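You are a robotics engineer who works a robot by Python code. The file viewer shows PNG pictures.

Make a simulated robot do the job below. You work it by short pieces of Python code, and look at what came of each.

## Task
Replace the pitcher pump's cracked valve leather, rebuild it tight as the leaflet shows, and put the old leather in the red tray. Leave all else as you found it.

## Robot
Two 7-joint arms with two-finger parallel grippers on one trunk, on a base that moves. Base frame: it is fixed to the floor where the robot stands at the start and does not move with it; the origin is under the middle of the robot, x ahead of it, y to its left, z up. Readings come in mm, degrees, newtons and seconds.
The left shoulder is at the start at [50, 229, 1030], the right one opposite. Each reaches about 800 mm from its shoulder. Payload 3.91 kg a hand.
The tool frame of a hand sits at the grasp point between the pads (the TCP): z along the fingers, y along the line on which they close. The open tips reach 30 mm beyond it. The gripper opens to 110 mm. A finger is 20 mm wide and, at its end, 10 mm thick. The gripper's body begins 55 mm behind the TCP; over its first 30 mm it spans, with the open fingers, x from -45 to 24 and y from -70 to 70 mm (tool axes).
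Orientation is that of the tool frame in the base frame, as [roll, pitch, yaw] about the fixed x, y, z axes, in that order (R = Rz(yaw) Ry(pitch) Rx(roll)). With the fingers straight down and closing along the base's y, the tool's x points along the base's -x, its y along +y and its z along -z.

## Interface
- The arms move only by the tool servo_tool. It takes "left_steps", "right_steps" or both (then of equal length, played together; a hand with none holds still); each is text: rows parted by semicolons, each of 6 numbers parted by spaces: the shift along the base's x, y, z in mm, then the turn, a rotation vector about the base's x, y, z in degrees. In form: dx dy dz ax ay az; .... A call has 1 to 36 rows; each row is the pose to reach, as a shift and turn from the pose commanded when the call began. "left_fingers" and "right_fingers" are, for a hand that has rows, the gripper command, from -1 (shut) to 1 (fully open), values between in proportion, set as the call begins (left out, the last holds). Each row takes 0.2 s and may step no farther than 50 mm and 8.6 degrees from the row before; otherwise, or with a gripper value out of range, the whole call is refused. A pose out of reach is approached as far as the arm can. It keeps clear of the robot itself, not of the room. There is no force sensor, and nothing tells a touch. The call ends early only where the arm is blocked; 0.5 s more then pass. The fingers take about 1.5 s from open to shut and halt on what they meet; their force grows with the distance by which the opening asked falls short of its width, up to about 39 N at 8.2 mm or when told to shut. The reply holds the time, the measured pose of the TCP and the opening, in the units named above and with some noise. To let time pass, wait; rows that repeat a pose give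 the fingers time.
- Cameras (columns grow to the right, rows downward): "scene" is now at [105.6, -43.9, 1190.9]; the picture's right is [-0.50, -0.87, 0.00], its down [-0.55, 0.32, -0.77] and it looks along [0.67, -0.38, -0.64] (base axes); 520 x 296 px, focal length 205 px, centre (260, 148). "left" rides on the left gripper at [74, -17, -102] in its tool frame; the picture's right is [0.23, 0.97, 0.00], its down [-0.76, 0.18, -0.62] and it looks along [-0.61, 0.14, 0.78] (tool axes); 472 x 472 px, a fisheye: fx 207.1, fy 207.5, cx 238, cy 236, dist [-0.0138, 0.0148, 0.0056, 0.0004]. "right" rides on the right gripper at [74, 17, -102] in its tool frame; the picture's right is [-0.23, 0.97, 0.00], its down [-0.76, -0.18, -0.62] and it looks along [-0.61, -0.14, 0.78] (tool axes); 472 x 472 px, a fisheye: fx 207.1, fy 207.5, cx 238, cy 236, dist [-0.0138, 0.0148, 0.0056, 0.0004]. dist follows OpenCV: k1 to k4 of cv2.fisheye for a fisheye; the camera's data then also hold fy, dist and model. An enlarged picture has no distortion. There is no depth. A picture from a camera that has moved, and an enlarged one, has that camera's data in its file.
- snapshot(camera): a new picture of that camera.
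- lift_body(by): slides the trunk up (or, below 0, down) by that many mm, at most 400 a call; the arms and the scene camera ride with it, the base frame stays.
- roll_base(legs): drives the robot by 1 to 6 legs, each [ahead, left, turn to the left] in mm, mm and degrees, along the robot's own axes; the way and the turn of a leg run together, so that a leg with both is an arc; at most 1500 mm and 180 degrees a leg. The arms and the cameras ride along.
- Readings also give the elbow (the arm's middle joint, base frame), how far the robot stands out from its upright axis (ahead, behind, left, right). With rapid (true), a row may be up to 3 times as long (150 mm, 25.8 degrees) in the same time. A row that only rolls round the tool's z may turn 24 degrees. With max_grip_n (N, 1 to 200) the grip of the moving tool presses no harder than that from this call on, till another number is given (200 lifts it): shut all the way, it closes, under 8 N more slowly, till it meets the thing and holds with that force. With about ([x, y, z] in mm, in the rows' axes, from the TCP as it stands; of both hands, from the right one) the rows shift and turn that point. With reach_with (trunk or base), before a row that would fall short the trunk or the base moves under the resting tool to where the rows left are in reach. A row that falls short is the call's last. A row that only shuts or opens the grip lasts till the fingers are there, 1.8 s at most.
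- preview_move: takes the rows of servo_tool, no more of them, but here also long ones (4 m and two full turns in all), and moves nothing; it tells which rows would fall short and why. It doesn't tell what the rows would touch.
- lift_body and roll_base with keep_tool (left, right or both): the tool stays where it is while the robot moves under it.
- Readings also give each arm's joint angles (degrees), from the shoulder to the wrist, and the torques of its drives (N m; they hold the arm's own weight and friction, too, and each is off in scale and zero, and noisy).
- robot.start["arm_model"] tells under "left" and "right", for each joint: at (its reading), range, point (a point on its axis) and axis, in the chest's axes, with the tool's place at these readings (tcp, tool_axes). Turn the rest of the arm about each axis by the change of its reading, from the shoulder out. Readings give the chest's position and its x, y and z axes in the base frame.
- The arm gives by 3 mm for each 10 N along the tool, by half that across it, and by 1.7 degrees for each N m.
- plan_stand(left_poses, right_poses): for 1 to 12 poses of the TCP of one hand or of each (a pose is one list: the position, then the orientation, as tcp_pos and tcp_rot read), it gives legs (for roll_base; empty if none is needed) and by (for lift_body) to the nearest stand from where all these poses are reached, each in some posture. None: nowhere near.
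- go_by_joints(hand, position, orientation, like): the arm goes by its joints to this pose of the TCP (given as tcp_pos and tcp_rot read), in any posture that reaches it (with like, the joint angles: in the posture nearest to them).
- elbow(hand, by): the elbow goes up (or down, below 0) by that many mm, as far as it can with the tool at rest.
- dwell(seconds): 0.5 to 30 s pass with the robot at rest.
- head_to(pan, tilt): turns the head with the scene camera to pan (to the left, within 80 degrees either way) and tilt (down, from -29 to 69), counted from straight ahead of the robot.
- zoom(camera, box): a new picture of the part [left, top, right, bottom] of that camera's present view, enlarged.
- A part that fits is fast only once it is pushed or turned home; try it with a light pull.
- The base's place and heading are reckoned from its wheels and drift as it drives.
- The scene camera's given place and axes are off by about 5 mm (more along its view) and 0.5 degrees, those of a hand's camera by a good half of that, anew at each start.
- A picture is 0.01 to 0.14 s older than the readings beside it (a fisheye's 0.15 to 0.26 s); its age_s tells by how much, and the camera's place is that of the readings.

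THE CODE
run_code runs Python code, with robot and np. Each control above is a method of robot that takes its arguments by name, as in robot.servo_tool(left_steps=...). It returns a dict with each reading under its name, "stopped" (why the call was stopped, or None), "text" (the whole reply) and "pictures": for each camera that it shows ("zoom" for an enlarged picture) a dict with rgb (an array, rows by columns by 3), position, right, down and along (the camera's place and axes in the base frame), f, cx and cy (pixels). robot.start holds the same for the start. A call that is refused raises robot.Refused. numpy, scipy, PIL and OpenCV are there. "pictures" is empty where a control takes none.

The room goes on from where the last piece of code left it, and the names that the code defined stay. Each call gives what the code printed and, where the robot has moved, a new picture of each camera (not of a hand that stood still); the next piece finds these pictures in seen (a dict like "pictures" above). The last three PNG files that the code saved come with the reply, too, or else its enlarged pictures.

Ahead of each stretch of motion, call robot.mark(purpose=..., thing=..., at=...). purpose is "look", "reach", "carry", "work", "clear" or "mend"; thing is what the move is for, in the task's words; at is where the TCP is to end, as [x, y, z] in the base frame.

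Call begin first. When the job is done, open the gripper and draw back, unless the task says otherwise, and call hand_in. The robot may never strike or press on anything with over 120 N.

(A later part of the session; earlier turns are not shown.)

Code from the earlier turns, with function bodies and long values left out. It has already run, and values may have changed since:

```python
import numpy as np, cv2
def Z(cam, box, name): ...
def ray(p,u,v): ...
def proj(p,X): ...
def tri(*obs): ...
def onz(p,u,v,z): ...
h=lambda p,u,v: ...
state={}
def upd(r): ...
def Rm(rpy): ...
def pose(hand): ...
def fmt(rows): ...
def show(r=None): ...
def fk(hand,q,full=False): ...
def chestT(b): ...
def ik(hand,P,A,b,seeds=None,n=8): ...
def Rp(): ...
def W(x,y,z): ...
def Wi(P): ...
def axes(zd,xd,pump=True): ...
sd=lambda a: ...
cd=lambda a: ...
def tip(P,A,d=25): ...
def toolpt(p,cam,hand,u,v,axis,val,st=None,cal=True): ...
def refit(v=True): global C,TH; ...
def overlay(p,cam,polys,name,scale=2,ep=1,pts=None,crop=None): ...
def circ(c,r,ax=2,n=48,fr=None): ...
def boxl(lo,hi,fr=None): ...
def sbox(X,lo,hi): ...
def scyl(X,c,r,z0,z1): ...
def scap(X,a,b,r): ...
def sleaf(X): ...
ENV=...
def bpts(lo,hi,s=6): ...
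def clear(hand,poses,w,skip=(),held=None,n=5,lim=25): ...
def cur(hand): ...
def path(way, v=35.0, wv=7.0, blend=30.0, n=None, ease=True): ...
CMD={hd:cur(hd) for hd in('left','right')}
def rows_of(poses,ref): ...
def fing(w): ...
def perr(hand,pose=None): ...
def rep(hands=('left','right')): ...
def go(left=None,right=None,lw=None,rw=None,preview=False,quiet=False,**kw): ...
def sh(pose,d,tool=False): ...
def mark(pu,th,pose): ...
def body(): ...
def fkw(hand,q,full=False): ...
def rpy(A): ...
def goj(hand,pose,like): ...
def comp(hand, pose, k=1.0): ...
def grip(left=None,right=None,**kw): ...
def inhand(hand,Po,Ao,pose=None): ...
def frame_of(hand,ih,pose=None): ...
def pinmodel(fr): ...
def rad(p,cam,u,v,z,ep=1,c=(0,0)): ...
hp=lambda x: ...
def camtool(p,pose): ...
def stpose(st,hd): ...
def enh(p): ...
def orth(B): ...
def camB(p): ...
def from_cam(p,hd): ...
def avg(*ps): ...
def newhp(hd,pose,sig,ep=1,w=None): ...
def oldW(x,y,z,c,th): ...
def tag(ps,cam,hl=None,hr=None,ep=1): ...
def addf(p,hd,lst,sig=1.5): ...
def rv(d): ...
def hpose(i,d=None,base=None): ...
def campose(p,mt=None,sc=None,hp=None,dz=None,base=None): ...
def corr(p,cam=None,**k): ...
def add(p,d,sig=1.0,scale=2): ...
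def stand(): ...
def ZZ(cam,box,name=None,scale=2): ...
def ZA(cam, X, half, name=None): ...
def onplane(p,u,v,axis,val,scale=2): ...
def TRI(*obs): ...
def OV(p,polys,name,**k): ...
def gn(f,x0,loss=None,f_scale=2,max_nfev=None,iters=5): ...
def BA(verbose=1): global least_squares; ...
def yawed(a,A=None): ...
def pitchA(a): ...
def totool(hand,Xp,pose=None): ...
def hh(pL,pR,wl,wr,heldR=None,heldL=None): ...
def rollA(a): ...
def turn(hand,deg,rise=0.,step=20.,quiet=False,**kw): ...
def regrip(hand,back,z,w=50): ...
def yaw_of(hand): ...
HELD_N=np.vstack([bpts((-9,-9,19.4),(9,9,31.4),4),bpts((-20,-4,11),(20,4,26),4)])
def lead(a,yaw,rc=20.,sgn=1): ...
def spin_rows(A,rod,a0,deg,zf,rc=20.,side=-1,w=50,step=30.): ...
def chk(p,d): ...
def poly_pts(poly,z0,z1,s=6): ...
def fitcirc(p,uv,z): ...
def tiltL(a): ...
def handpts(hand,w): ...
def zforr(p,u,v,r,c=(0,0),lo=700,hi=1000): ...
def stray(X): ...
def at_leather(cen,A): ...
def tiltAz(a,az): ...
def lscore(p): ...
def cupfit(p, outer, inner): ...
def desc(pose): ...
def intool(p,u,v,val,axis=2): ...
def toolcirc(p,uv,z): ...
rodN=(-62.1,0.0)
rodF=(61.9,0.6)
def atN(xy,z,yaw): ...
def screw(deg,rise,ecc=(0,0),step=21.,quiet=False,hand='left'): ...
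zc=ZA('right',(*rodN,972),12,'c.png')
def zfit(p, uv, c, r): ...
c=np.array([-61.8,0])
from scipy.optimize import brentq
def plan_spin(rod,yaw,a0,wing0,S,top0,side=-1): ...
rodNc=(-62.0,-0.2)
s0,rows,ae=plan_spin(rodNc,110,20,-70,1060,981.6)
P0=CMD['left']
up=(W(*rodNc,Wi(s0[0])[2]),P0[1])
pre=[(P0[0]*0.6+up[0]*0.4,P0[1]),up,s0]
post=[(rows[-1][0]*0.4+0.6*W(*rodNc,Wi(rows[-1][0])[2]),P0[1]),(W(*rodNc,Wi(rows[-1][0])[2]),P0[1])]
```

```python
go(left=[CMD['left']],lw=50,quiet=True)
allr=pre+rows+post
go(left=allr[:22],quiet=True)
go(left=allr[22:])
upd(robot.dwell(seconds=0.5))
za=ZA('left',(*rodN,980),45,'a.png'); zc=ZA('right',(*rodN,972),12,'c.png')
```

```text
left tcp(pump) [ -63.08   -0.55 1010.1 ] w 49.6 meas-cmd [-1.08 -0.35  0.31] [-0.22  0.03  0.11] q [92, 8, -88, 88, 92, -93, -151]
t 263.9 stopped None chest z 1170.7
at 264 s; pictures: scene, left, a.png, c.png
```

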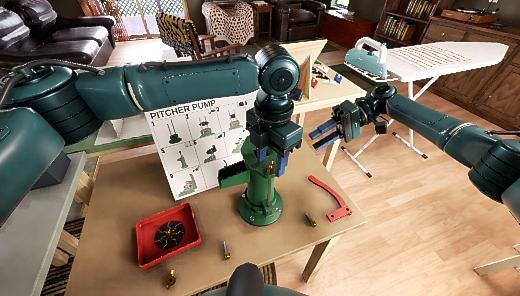

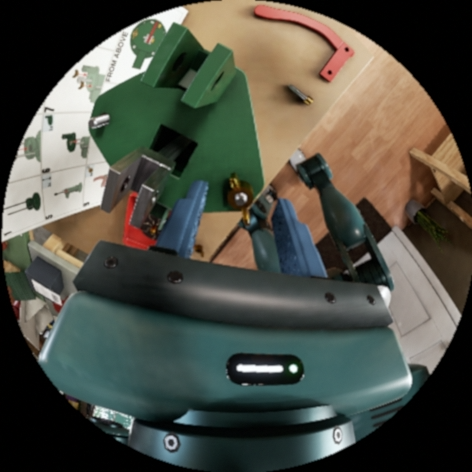

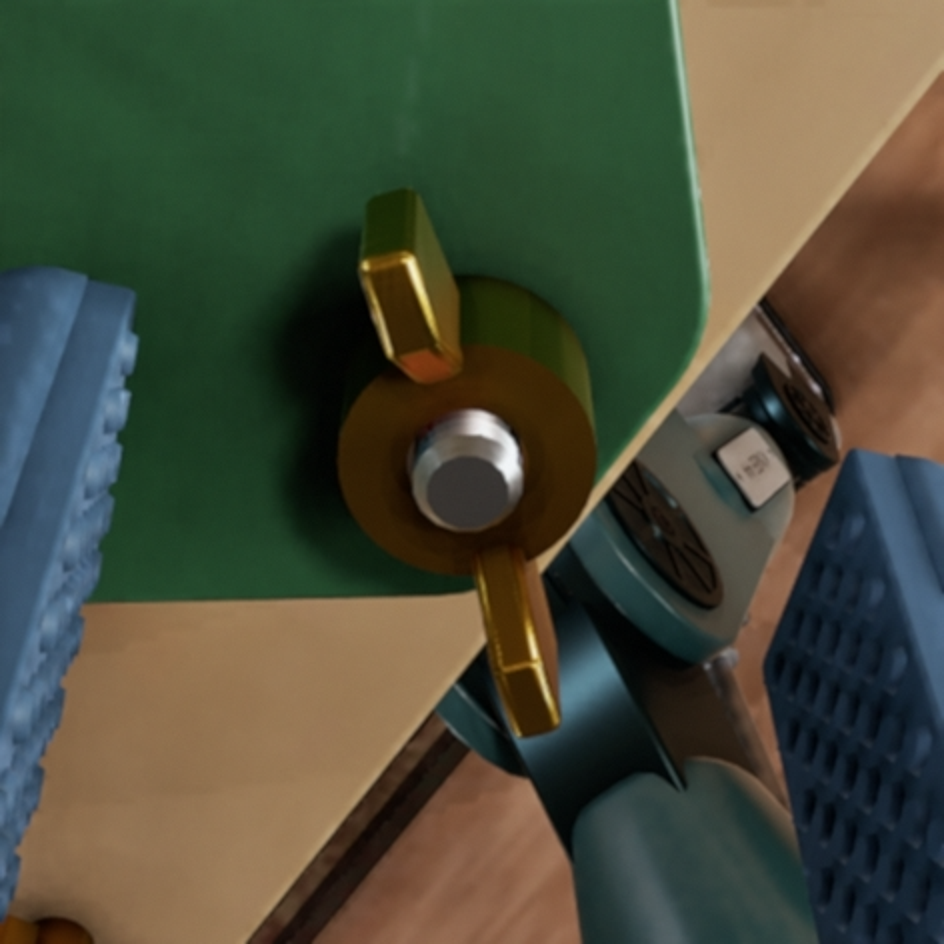

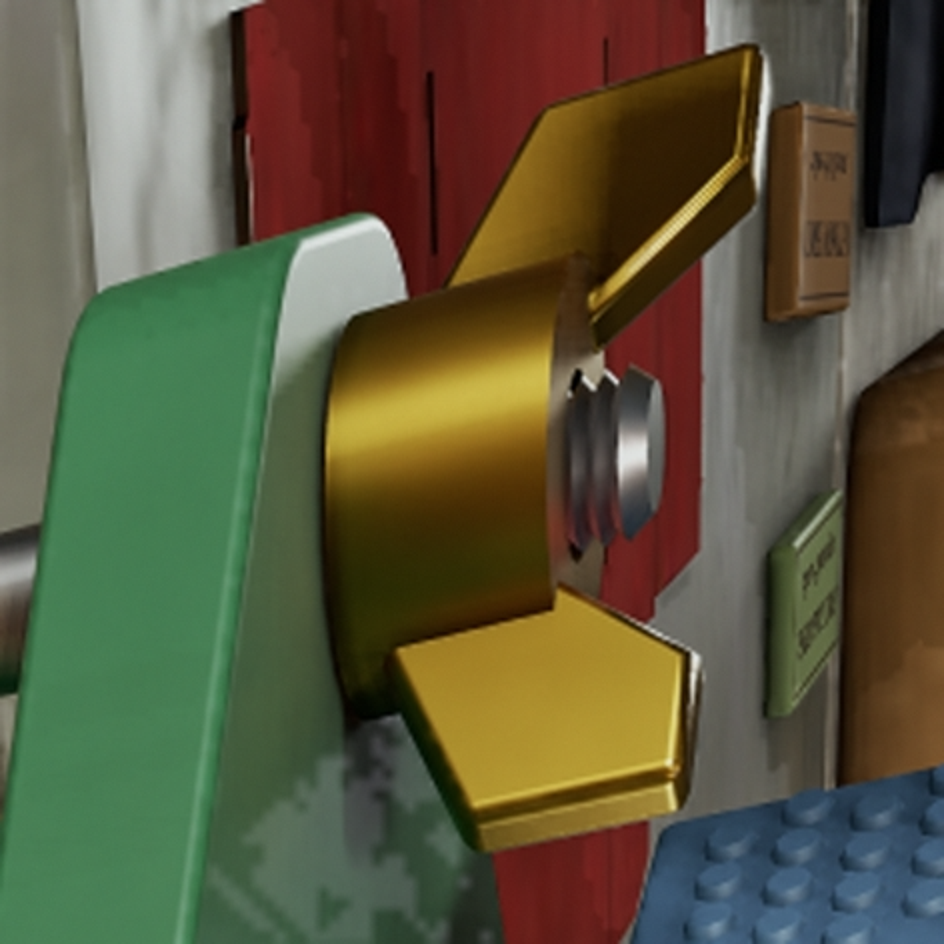

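```python
print('hub bottom',zfit(zc,[(328,420),(325,480),(326,550),(331,620)],c,9.5),'hub top',zfit(zc,[(551,380),(547,450),(547,520)],c,9.5))
a,b=onplane(za,388,260,2,987),onplane(za,537,733,2,987); print(a,b,(a+b)/2,np.degrees(np.arctan2(*(a-b)[[1,0]])))
print('rod top',onplane(za,468,493,2,981.9),'hub',fitcirc(za,[(338,455),(365,385),(480,346),(565,380),(596,460),(565,535),(450,574),(370,530)],978.4))
```

```text
hub bottom [967.1 967.1 967.  967. ] hub top [979.2 979.1 979.1]
[-46.  -14.5 987. ] [-75.3  10.8 987. ] [-60.7  -1.8 987. ] -40.82096684774273
rod top [-61.2  -1.  981.9] hub (array([-60.9,  -1.4]), np.float64(9.44), 0.14)
at 264 s; pictures: none, as the robot has not moved
```

```python
def yawof(pose):
    B=Rp().T@pose[1]; return np.degrees(np.arctan2(-B[0,1],B[1,1]))
def status(): 
    e=perr('left'); print('yaw cmd %.1f'%yawof(CMD['left']),'rot lag',np.round(e[1],2),'dz %.1f'%e[0][2],'w',state['left_width'],'J7',state['left_joint angles'][6],'tq',state['left_joint torques'][4:])
z0=Wi(CMD['left'][0])[2]
turn('left',209,997.0-z0,step=23,quiet=True)
go(left=[CMD['left']],lw=0,quiet=True); status()
screw(-90,-0.3,quiet=True); status()
za=ZA('left',(*rodN,980),30,'a.png'); zc=ZA('right',(*rodN,972),12,'c.png')
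```

```text
yaw cmd -41.0 rot lag [-0.1 -0.1  0.3] dz -1.1 w 17.5 J7 57.8 tq [0.0, -0.14, 0.02]
yaw cmd -131.0 rot lag [-0.1  0.1  0.1] dz -0.4 w 17.5 J7 -32.5 tq [0.12, -0.16, -0.06]
at 269 s; pictures: scene, left, a.png, c.png
```

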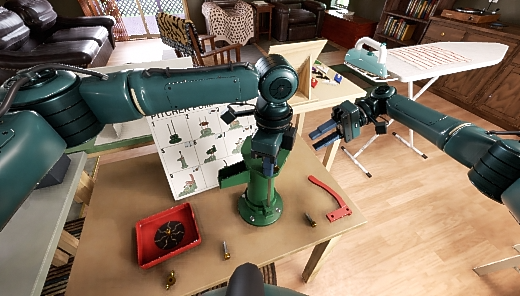

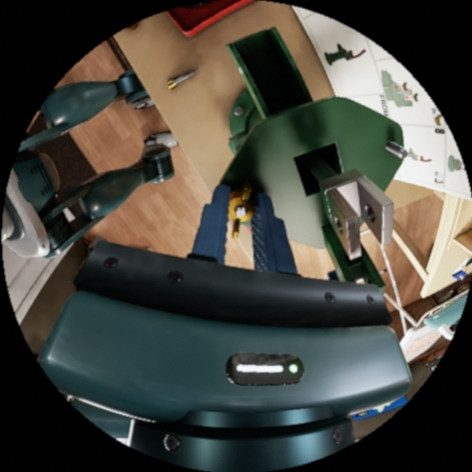

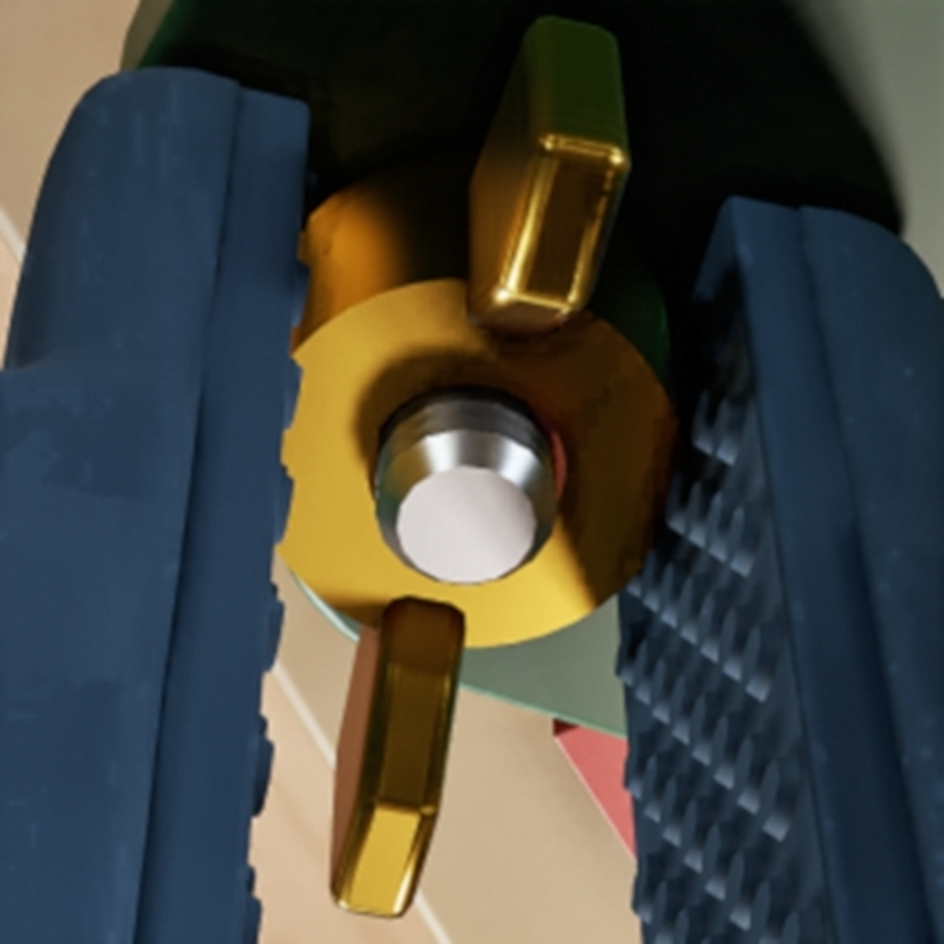

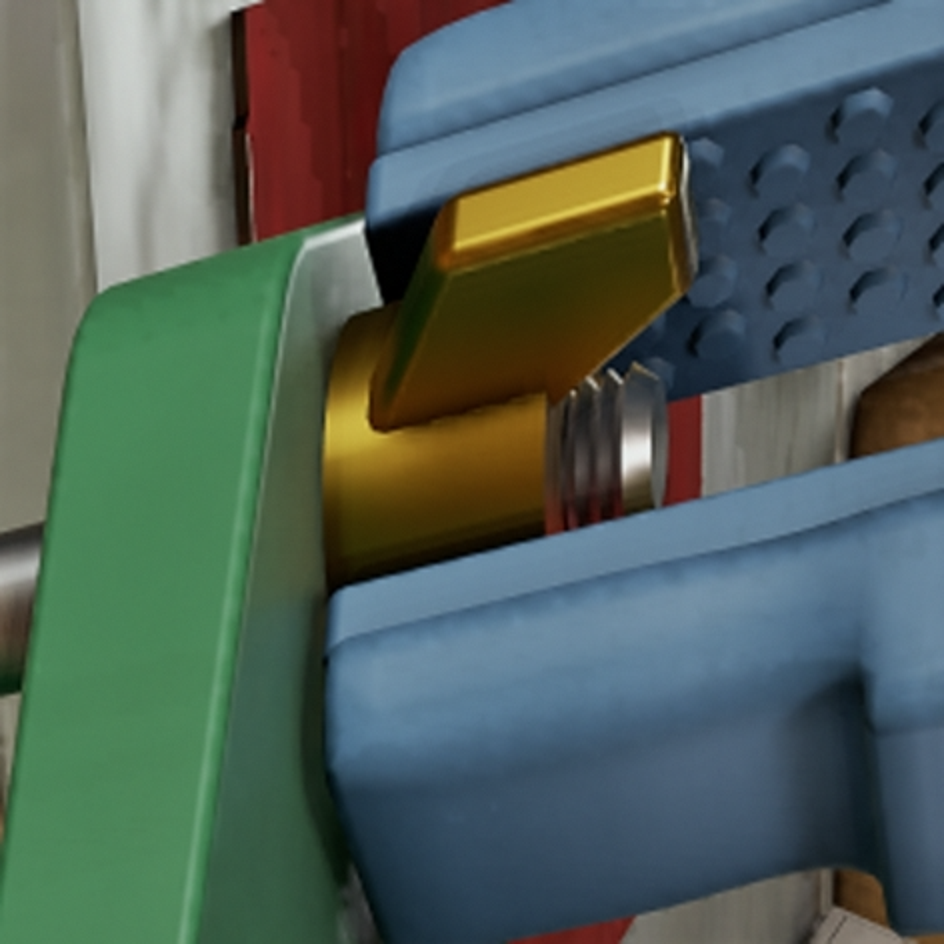

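```python
for i in range(3):
    screw(-30,-0.1,quiet=True,step=15); status()
    if abs(state['left_joint torques'][6])>0.25: break
za=ZA('left',(*rodN,980),30,'a.png'); zc=ZA('right',(*rodN,972),12,'c.png')
```

```text
yaw cmd -161.0 rot lag [-0.1 -0.   0.4] dz -0.4 w 17.5 J7 -62.3 tq [0.48, -0.35, -0.11]
yaw cmd 169.0 rot lag [ 0.  -0.   0.1] dz -1.0 w 17.5 J7 -92.7 tq [0.41, -0.44, -0.1]
yaw cmd 139.0 rot lag [-0.1 -0.2  0.3] dz -1.0 w 17.5 J7 -122.3 tq [0.59, -0.71, -0.16]
at 272 s; pictures: scene, left, a.png, c.png
```

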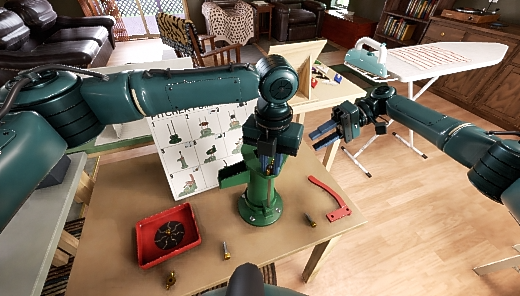

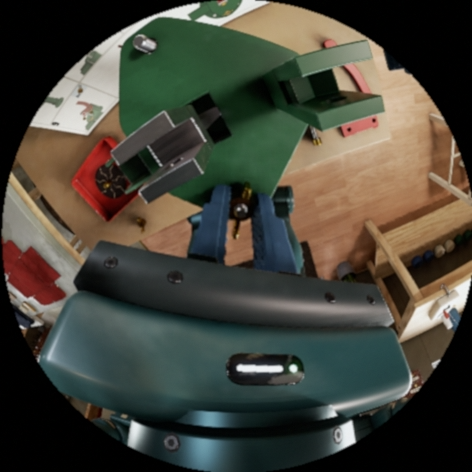

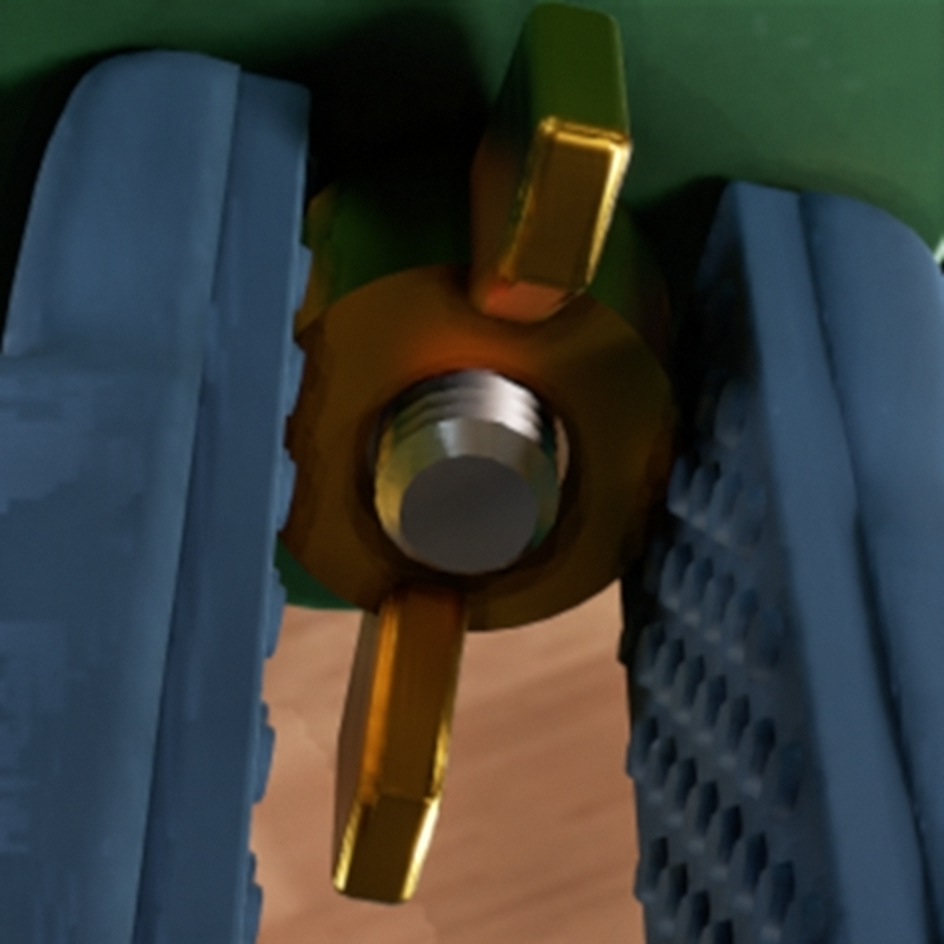

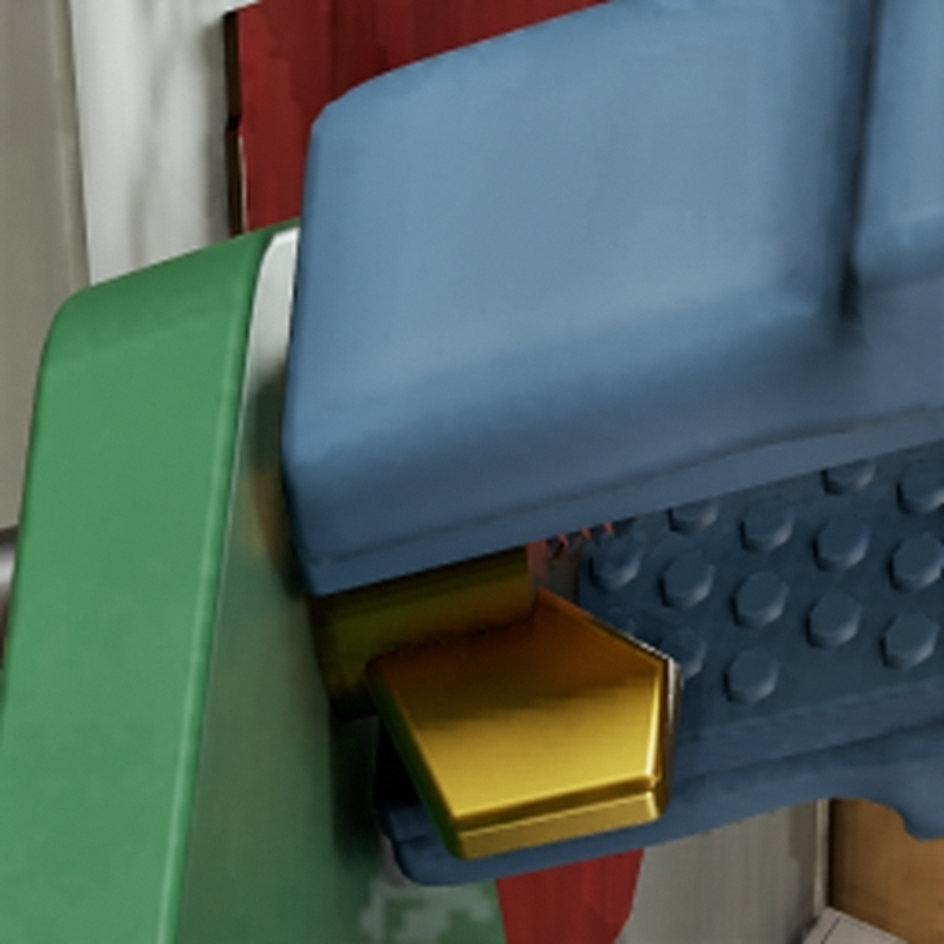

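```python
upd(robot.dwell(seconds=0.5))
za=ZA('left',(*rodF,972),20,'a.png'); zb=ZA('right',(0,0,970),62,'b.png'); zc=ZA('right',(*rodF,968),12,'c.png')
```

```text
at 273 s; pictures: scene, a.png, b.png, c.png
```

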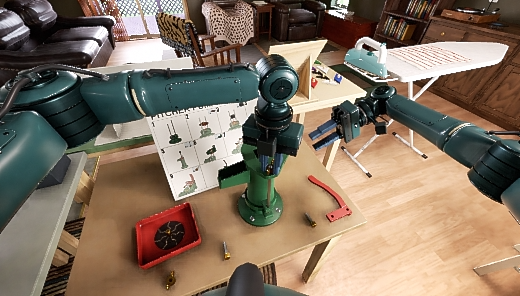

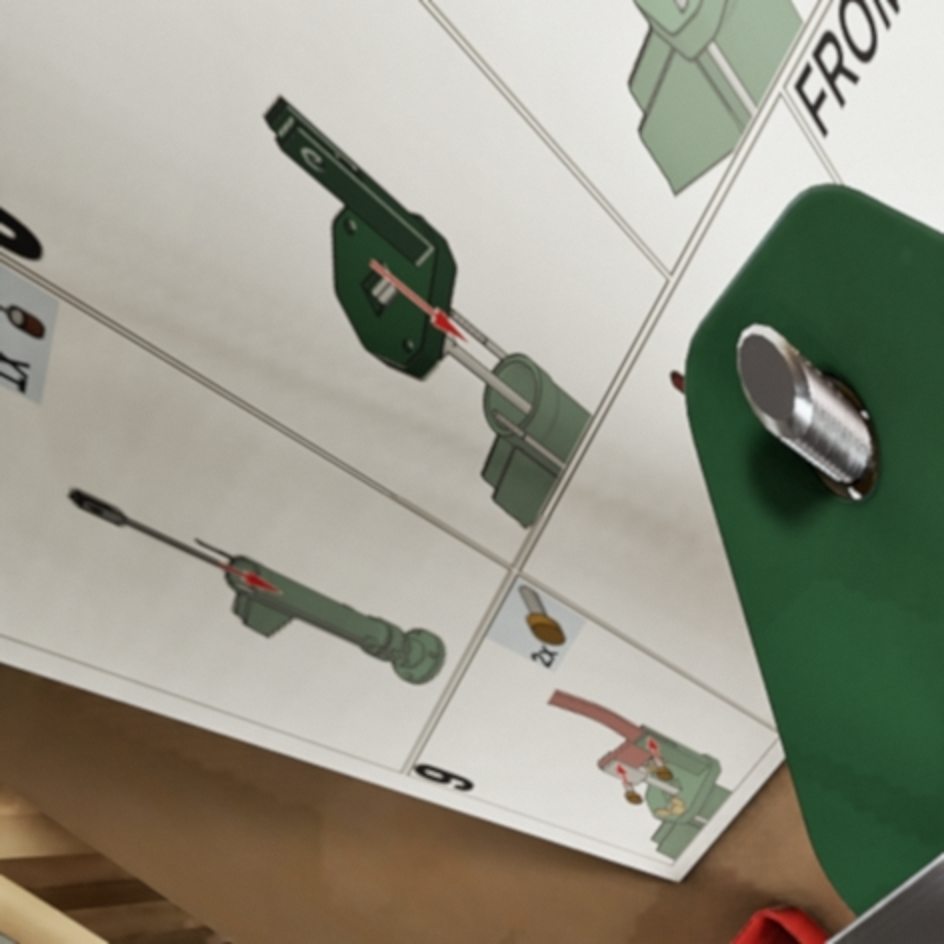

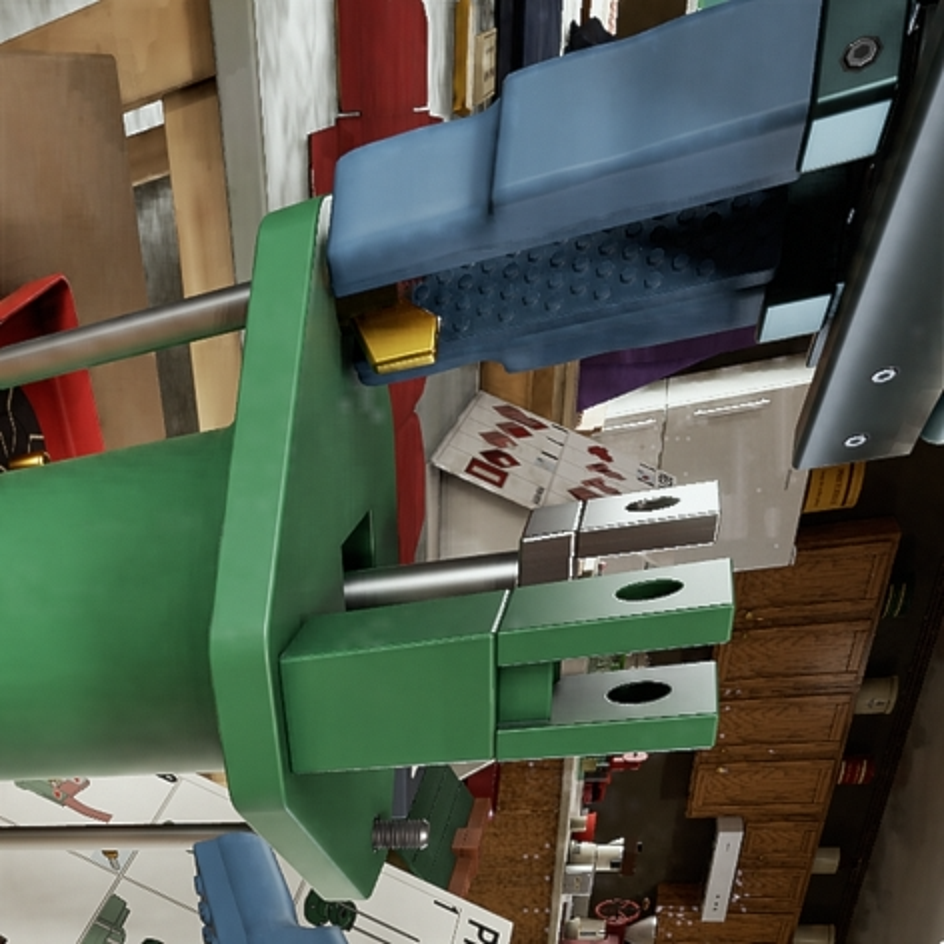

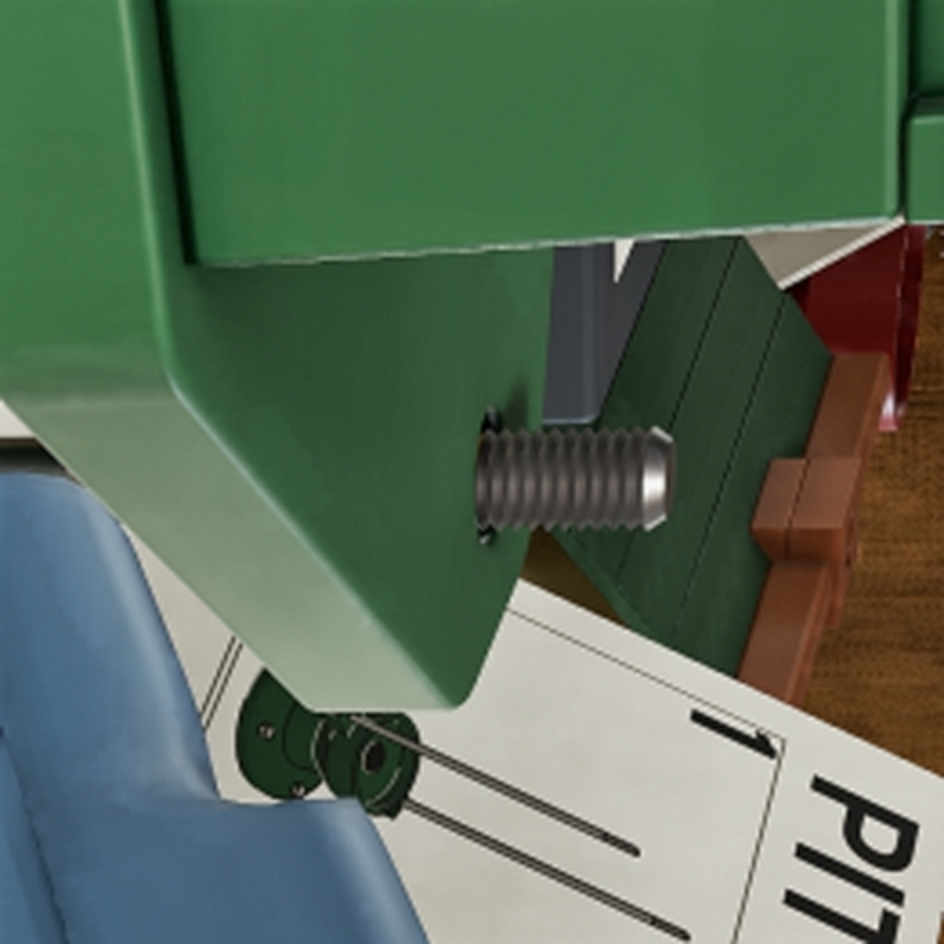

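```python
mark('mend','wing nut',CMD['left'])
screw(66,0.7,quiet=True,step=17); status()
upd(robot.dwell(seconds=0.5))
zb=ZA('right',(0,0,970),62,'b.png'); zc=ZA('right',(*rodF,968),12,'c.png'); za=ZA('right',(*rodN,972),12,'a.png')
```

```text
yaw cmd -155.0 rot lag [ 0.  -0.1 -0.3] dz -1.5 w 17.5 J7 -56.8 tq [0.61, -0.21, 0.13]
at 275 s; pictures: scene, left, b.png, c.png, a.png
```

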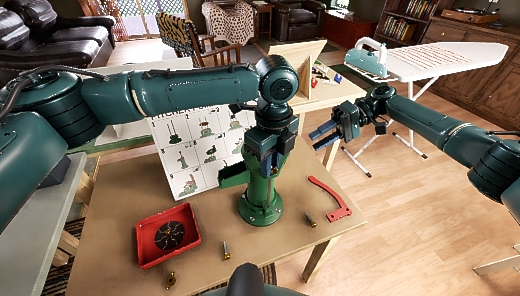

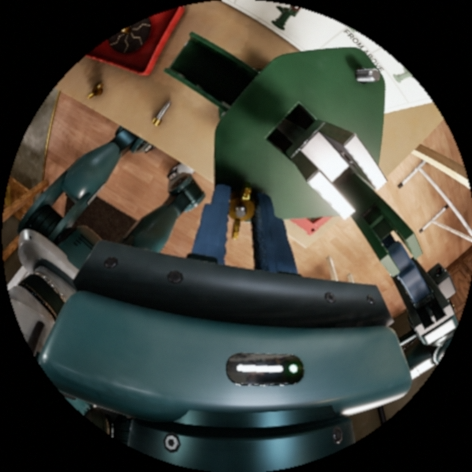

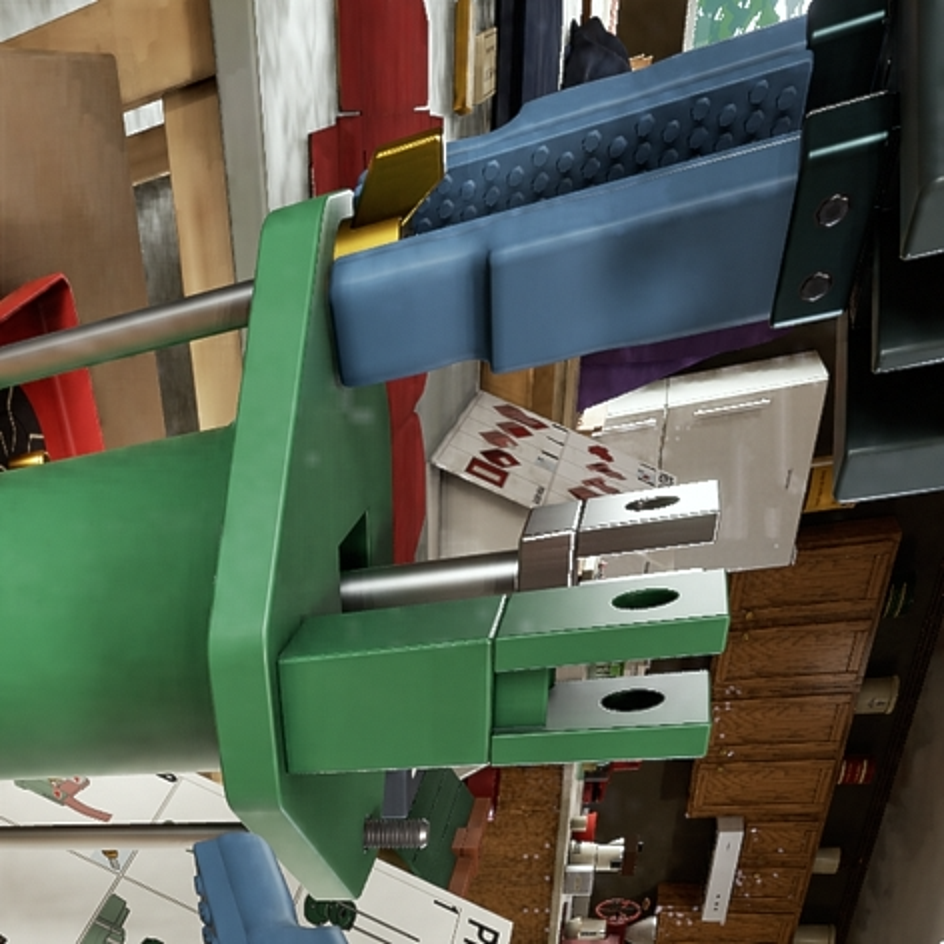

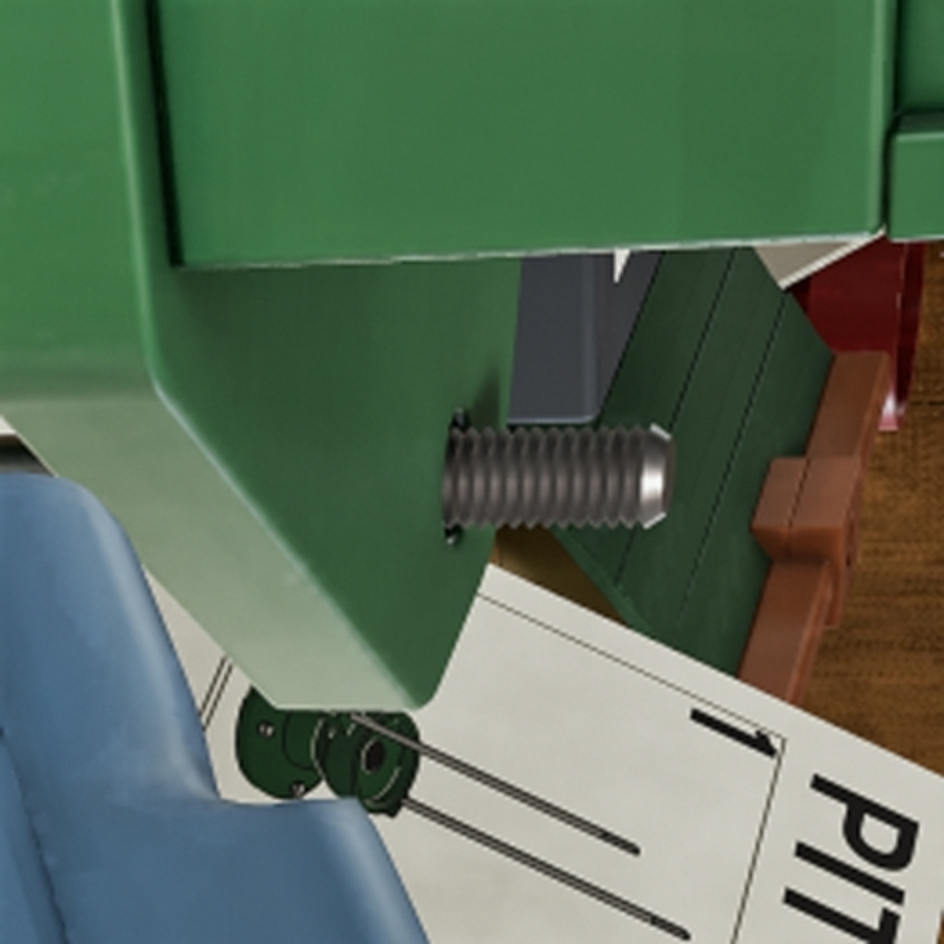

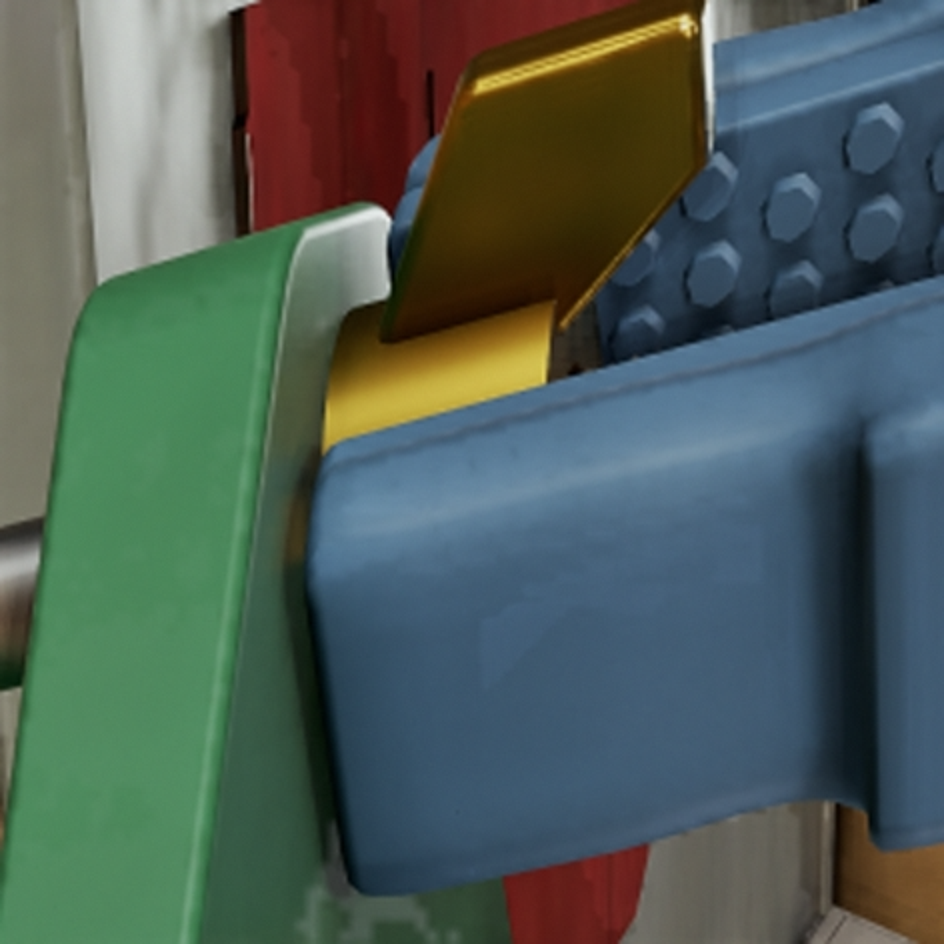

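```python
ENV['nutN']=lambda X:scyl(X,rodN,20.5,966,987)
gN2=(W(-128.0,289.0,750.0),yawed(-24.4))
P0=CMD['left']
wayL=[P0,sh(P0,(0,0,40)),(W(-100,130,1020),yawed(-95)),(W(-128,289,880),yawed(-35)),sh(gN2,(0,0,40)),gN2]
d=path(wayL,v=4,wv=1,blend=22,ease=False); print(clear('left',d[8:],38,lim=30,n=8))
pL=path(wayL,v=40,wv=7.5,blend=22); go(left=pL,preview=True)
mark('clear','wing nut',sh(P0,(0,0,40)))
go(left=[P0],lw=38,quiet=True)
mark('reach','second wing nut',gN2)
go(left=pL)
upd(robot.dwell(seconds=0.5))
za=ZA('left',(-128,289,732),40,'a.png'); zb=ZA('scene',(0,-15,985),45,'b.png')
```

```text
[('finger/nut2', -2.9, 150), ('finger/table', 1.4, 154), ('finger/nutN', 12.0, 0), ('finger/rods', 21.7, 17), ('finger/clevis', 27.2, 7), ('finger/tray', 27.3, 154)]
23 rows: every row is in reach
left tcp(pump) [-128.33  289.55  750.9 ] w 37.4 meas-cmd [-0.33  0.55  0.9 ] [0.04 0.09 0.01] q [63, 56, -111, 124, 50, -65, 74]
t 280.6 stopped None chest z 1170.4
at 281 s; pictures: scene, left, a.png, b.png
```

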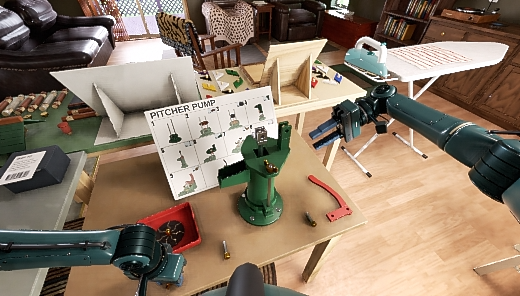

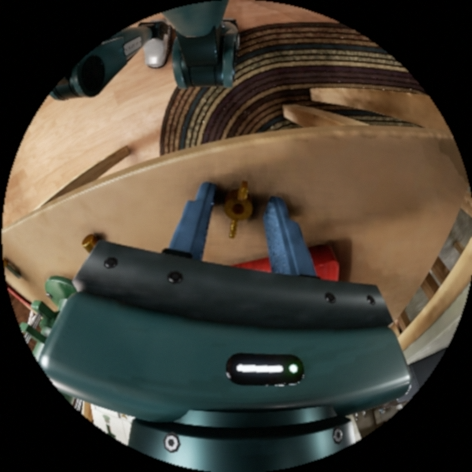

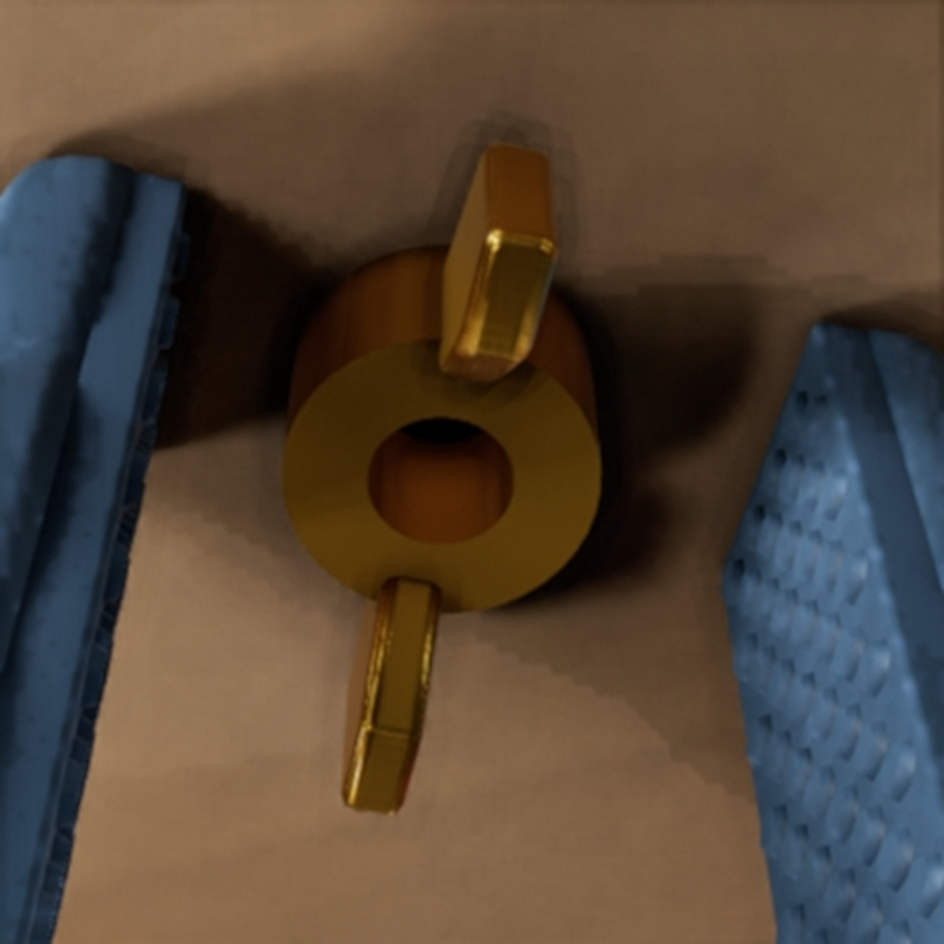

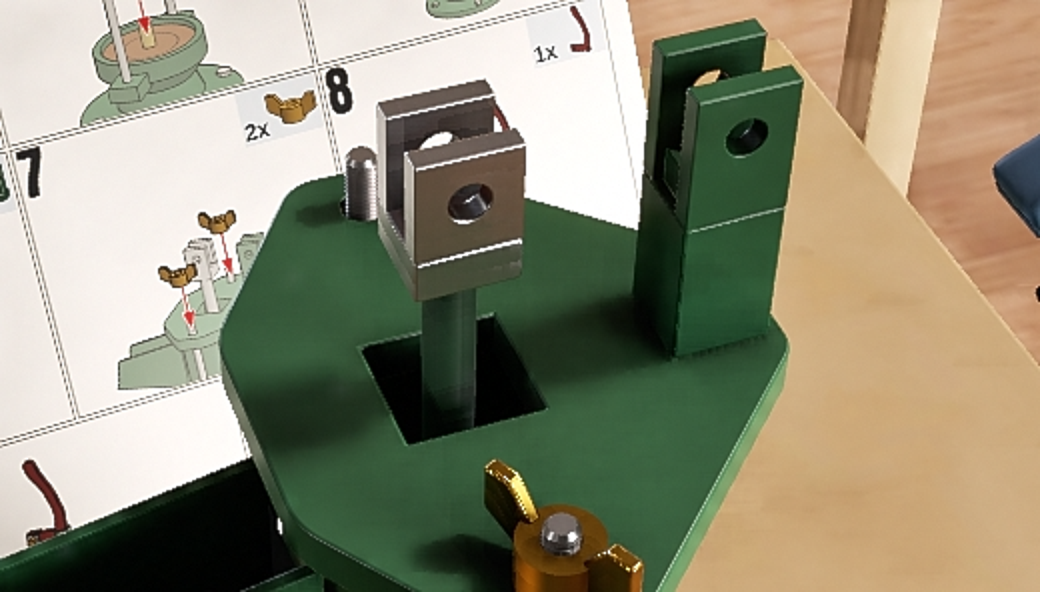

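```python
hole=[(369,481),(389,437),(441,417),(492,436),(513,480),(491,526),(440,545),(389,526)]
hub=[(282,475),(320,392),(405,344),(565,395),(601,477),(560,570),(474,611),(325,570)]
for zt in (18.5,19.5): print(zt,toolcirc(za,hole,zt),toolcirc(za,hub,zt))
cc=toolcirc(za,hub,18.7)[0]
gN2c=sh(gN2,(cc[0],cc[1],0),tool=True)
go(left=[gN2c],lw=0)
del ENV['nut2']
hovF=(W(62.1,0.4,1016.5),yawed(86))
wayL=[gN2c,sh(gN2c,(0,0,70)),(W(-20,170,1000),yawed(40)),sh(hovF,(0,36,22)),hovF]
print(clear('left',path(wayL,v=4,wv=1,blend=22,ease=False),19,held=HELD_N,lim=30,n=8))
pL=path(wayL,v=38,wv=7.5,blend=22); go(left=pL,preview=True); print(hh(pL,[CMD['right']],19,40))
print(clear('left',[(W(*rodF,999),yawed(a)) for a in range(86,-230,-10)],19,lim=40))
for yw,sd_ in((-225,1),(-170,1)):
    s0,rows=spin_rows(yawed(yw),rodF,0,-360,lambda d:981,side=sd_); print(yw,clear('left',rows,50,lim=40),hh(rows,[CMD['right']],50,40))
za=ZA('left',(-128,289,732),40,'a.png')
```

```text
18.5 (array([-0.1, -1.9]), np.float64(4.37), 0.05) (array([-0.2, -1.9]), np.float64(9.47), 0.07)
19.5 (array([-0.7, -1.8]), np.float64(4.4), 0.05) (array([-0.8, -1.7]), np.float64(9.55), 0.07)
left tcp(pump) [-128.59  287.61  750.7 ] w 17.9 meas-cmd [-0.14  0.42  0.7 ] [-0.09  0.04  0.01] q [63, 55, -111, 124, 50, -66, 74]
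t 281.8 stopped None chest z 1170.4
[('held/table', 4.0, 0), ('held/rods', 4.1, 138), ('finger/table', 5.4, 0), ('finger/rods', 7.6, 138), ('held/cap', 19.1, 138), ('finger/cap', 20.5, 138), ('finger/clevis', 23.4, 131)]
20 rows: every row is in reach
(np.float64(123.1), 19)
[('finger/cap', 3.0, 0), ('finger/rods', 4.8, 5), ('finger/barrel', 15.5, 0), ('body/clevis', 16.2, 0), ('body/post', 16.2, 15)]
-225 [('finger/rods', 4.2, 2), ('finger/cap', 15.0, 0), ('finger/clevis', 15.5, 6), ('finger/barrel', 27.5, 4), ('body/clevis', 28.2, 5)] (np.float64(116.2), 3)
-170 [('finger/rods', 4.3, 0), ('finger/cap', 15.0, 0), ('finger/clevis', 20.4, 6), ('finger/barrel', 27.5, 4), ('body/clevis', 28.2, 3)] (np.float64(115.7), 3)
at 282 s; pictures: scene, left, a.png
```

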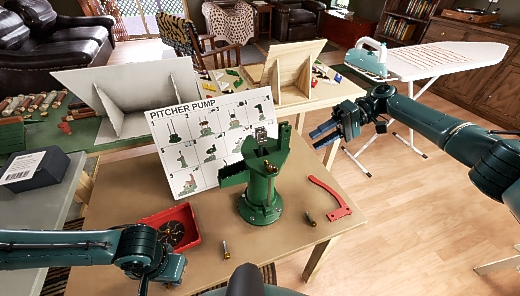

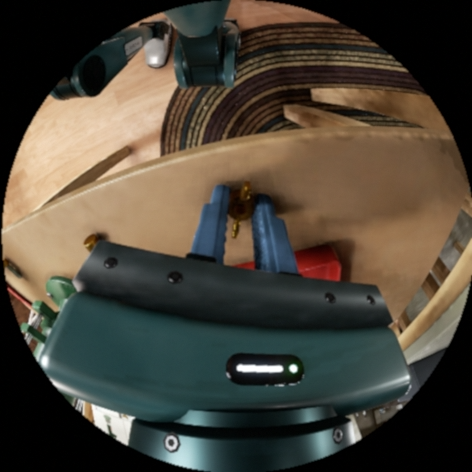

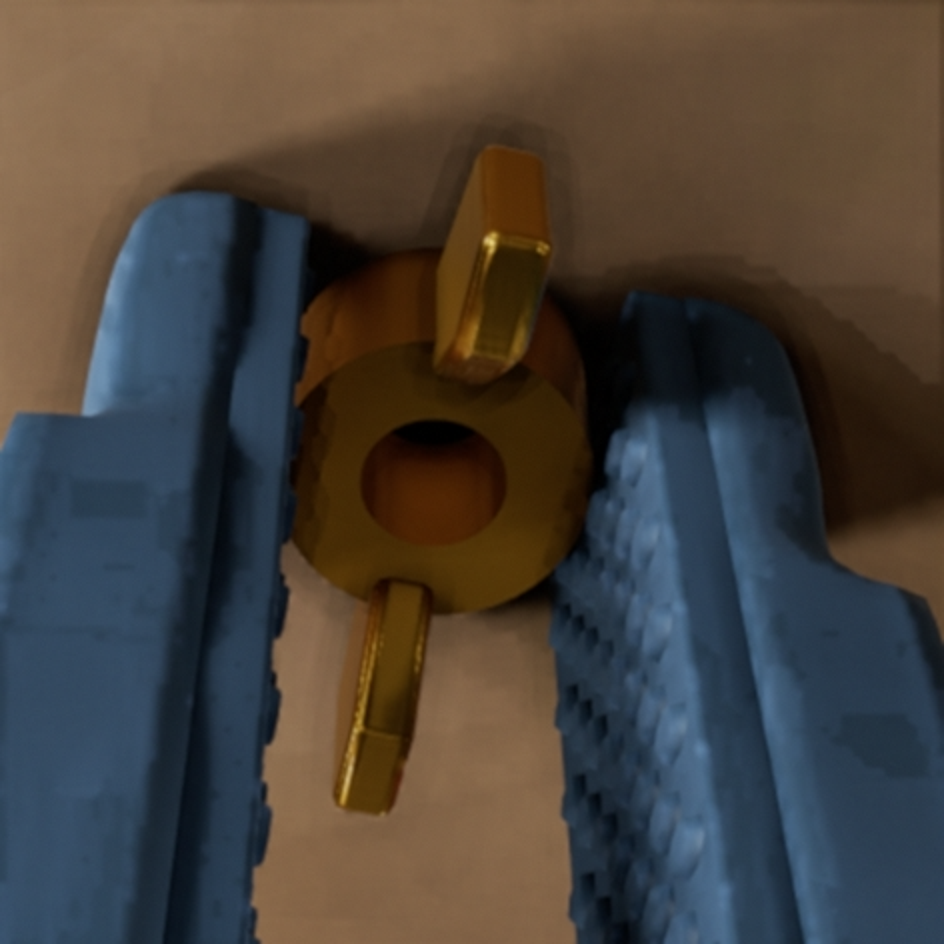

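```python
print(toolcirc(za,[(361,483),(381,439),(433,419),(485,438),(506,482),(484,527),(432,546),(381,527)],18.7))
mark('carry','second wing nut',(W(*rodF,1001.5),None))
go(left=pL)
upd(robot.dwell(seconds=0.5))
za=ZA('left',(*rodF,990),30,'a.png'); zb=ZA('scene',(*rodF,988),13,'b.png'); zc=ZA('right',(*rodF,982),16,'c.png')
```

```text
(array([ 0. , -0.2]), np.float64(4.38), 0.03)
left tcp(pump) [  62.08   -1.14 1017.3 ] w 17.2 meas-cmd [-0.02 -1.54  0.8 ] [-0.21 -0.09 -0.19] q [92, 4, -86, 60, 90, -94, 159]
t 286.2 stopped None chest z 1168.7
at 287 s; pictures: scene, left, a.png, b.png, c.png
```

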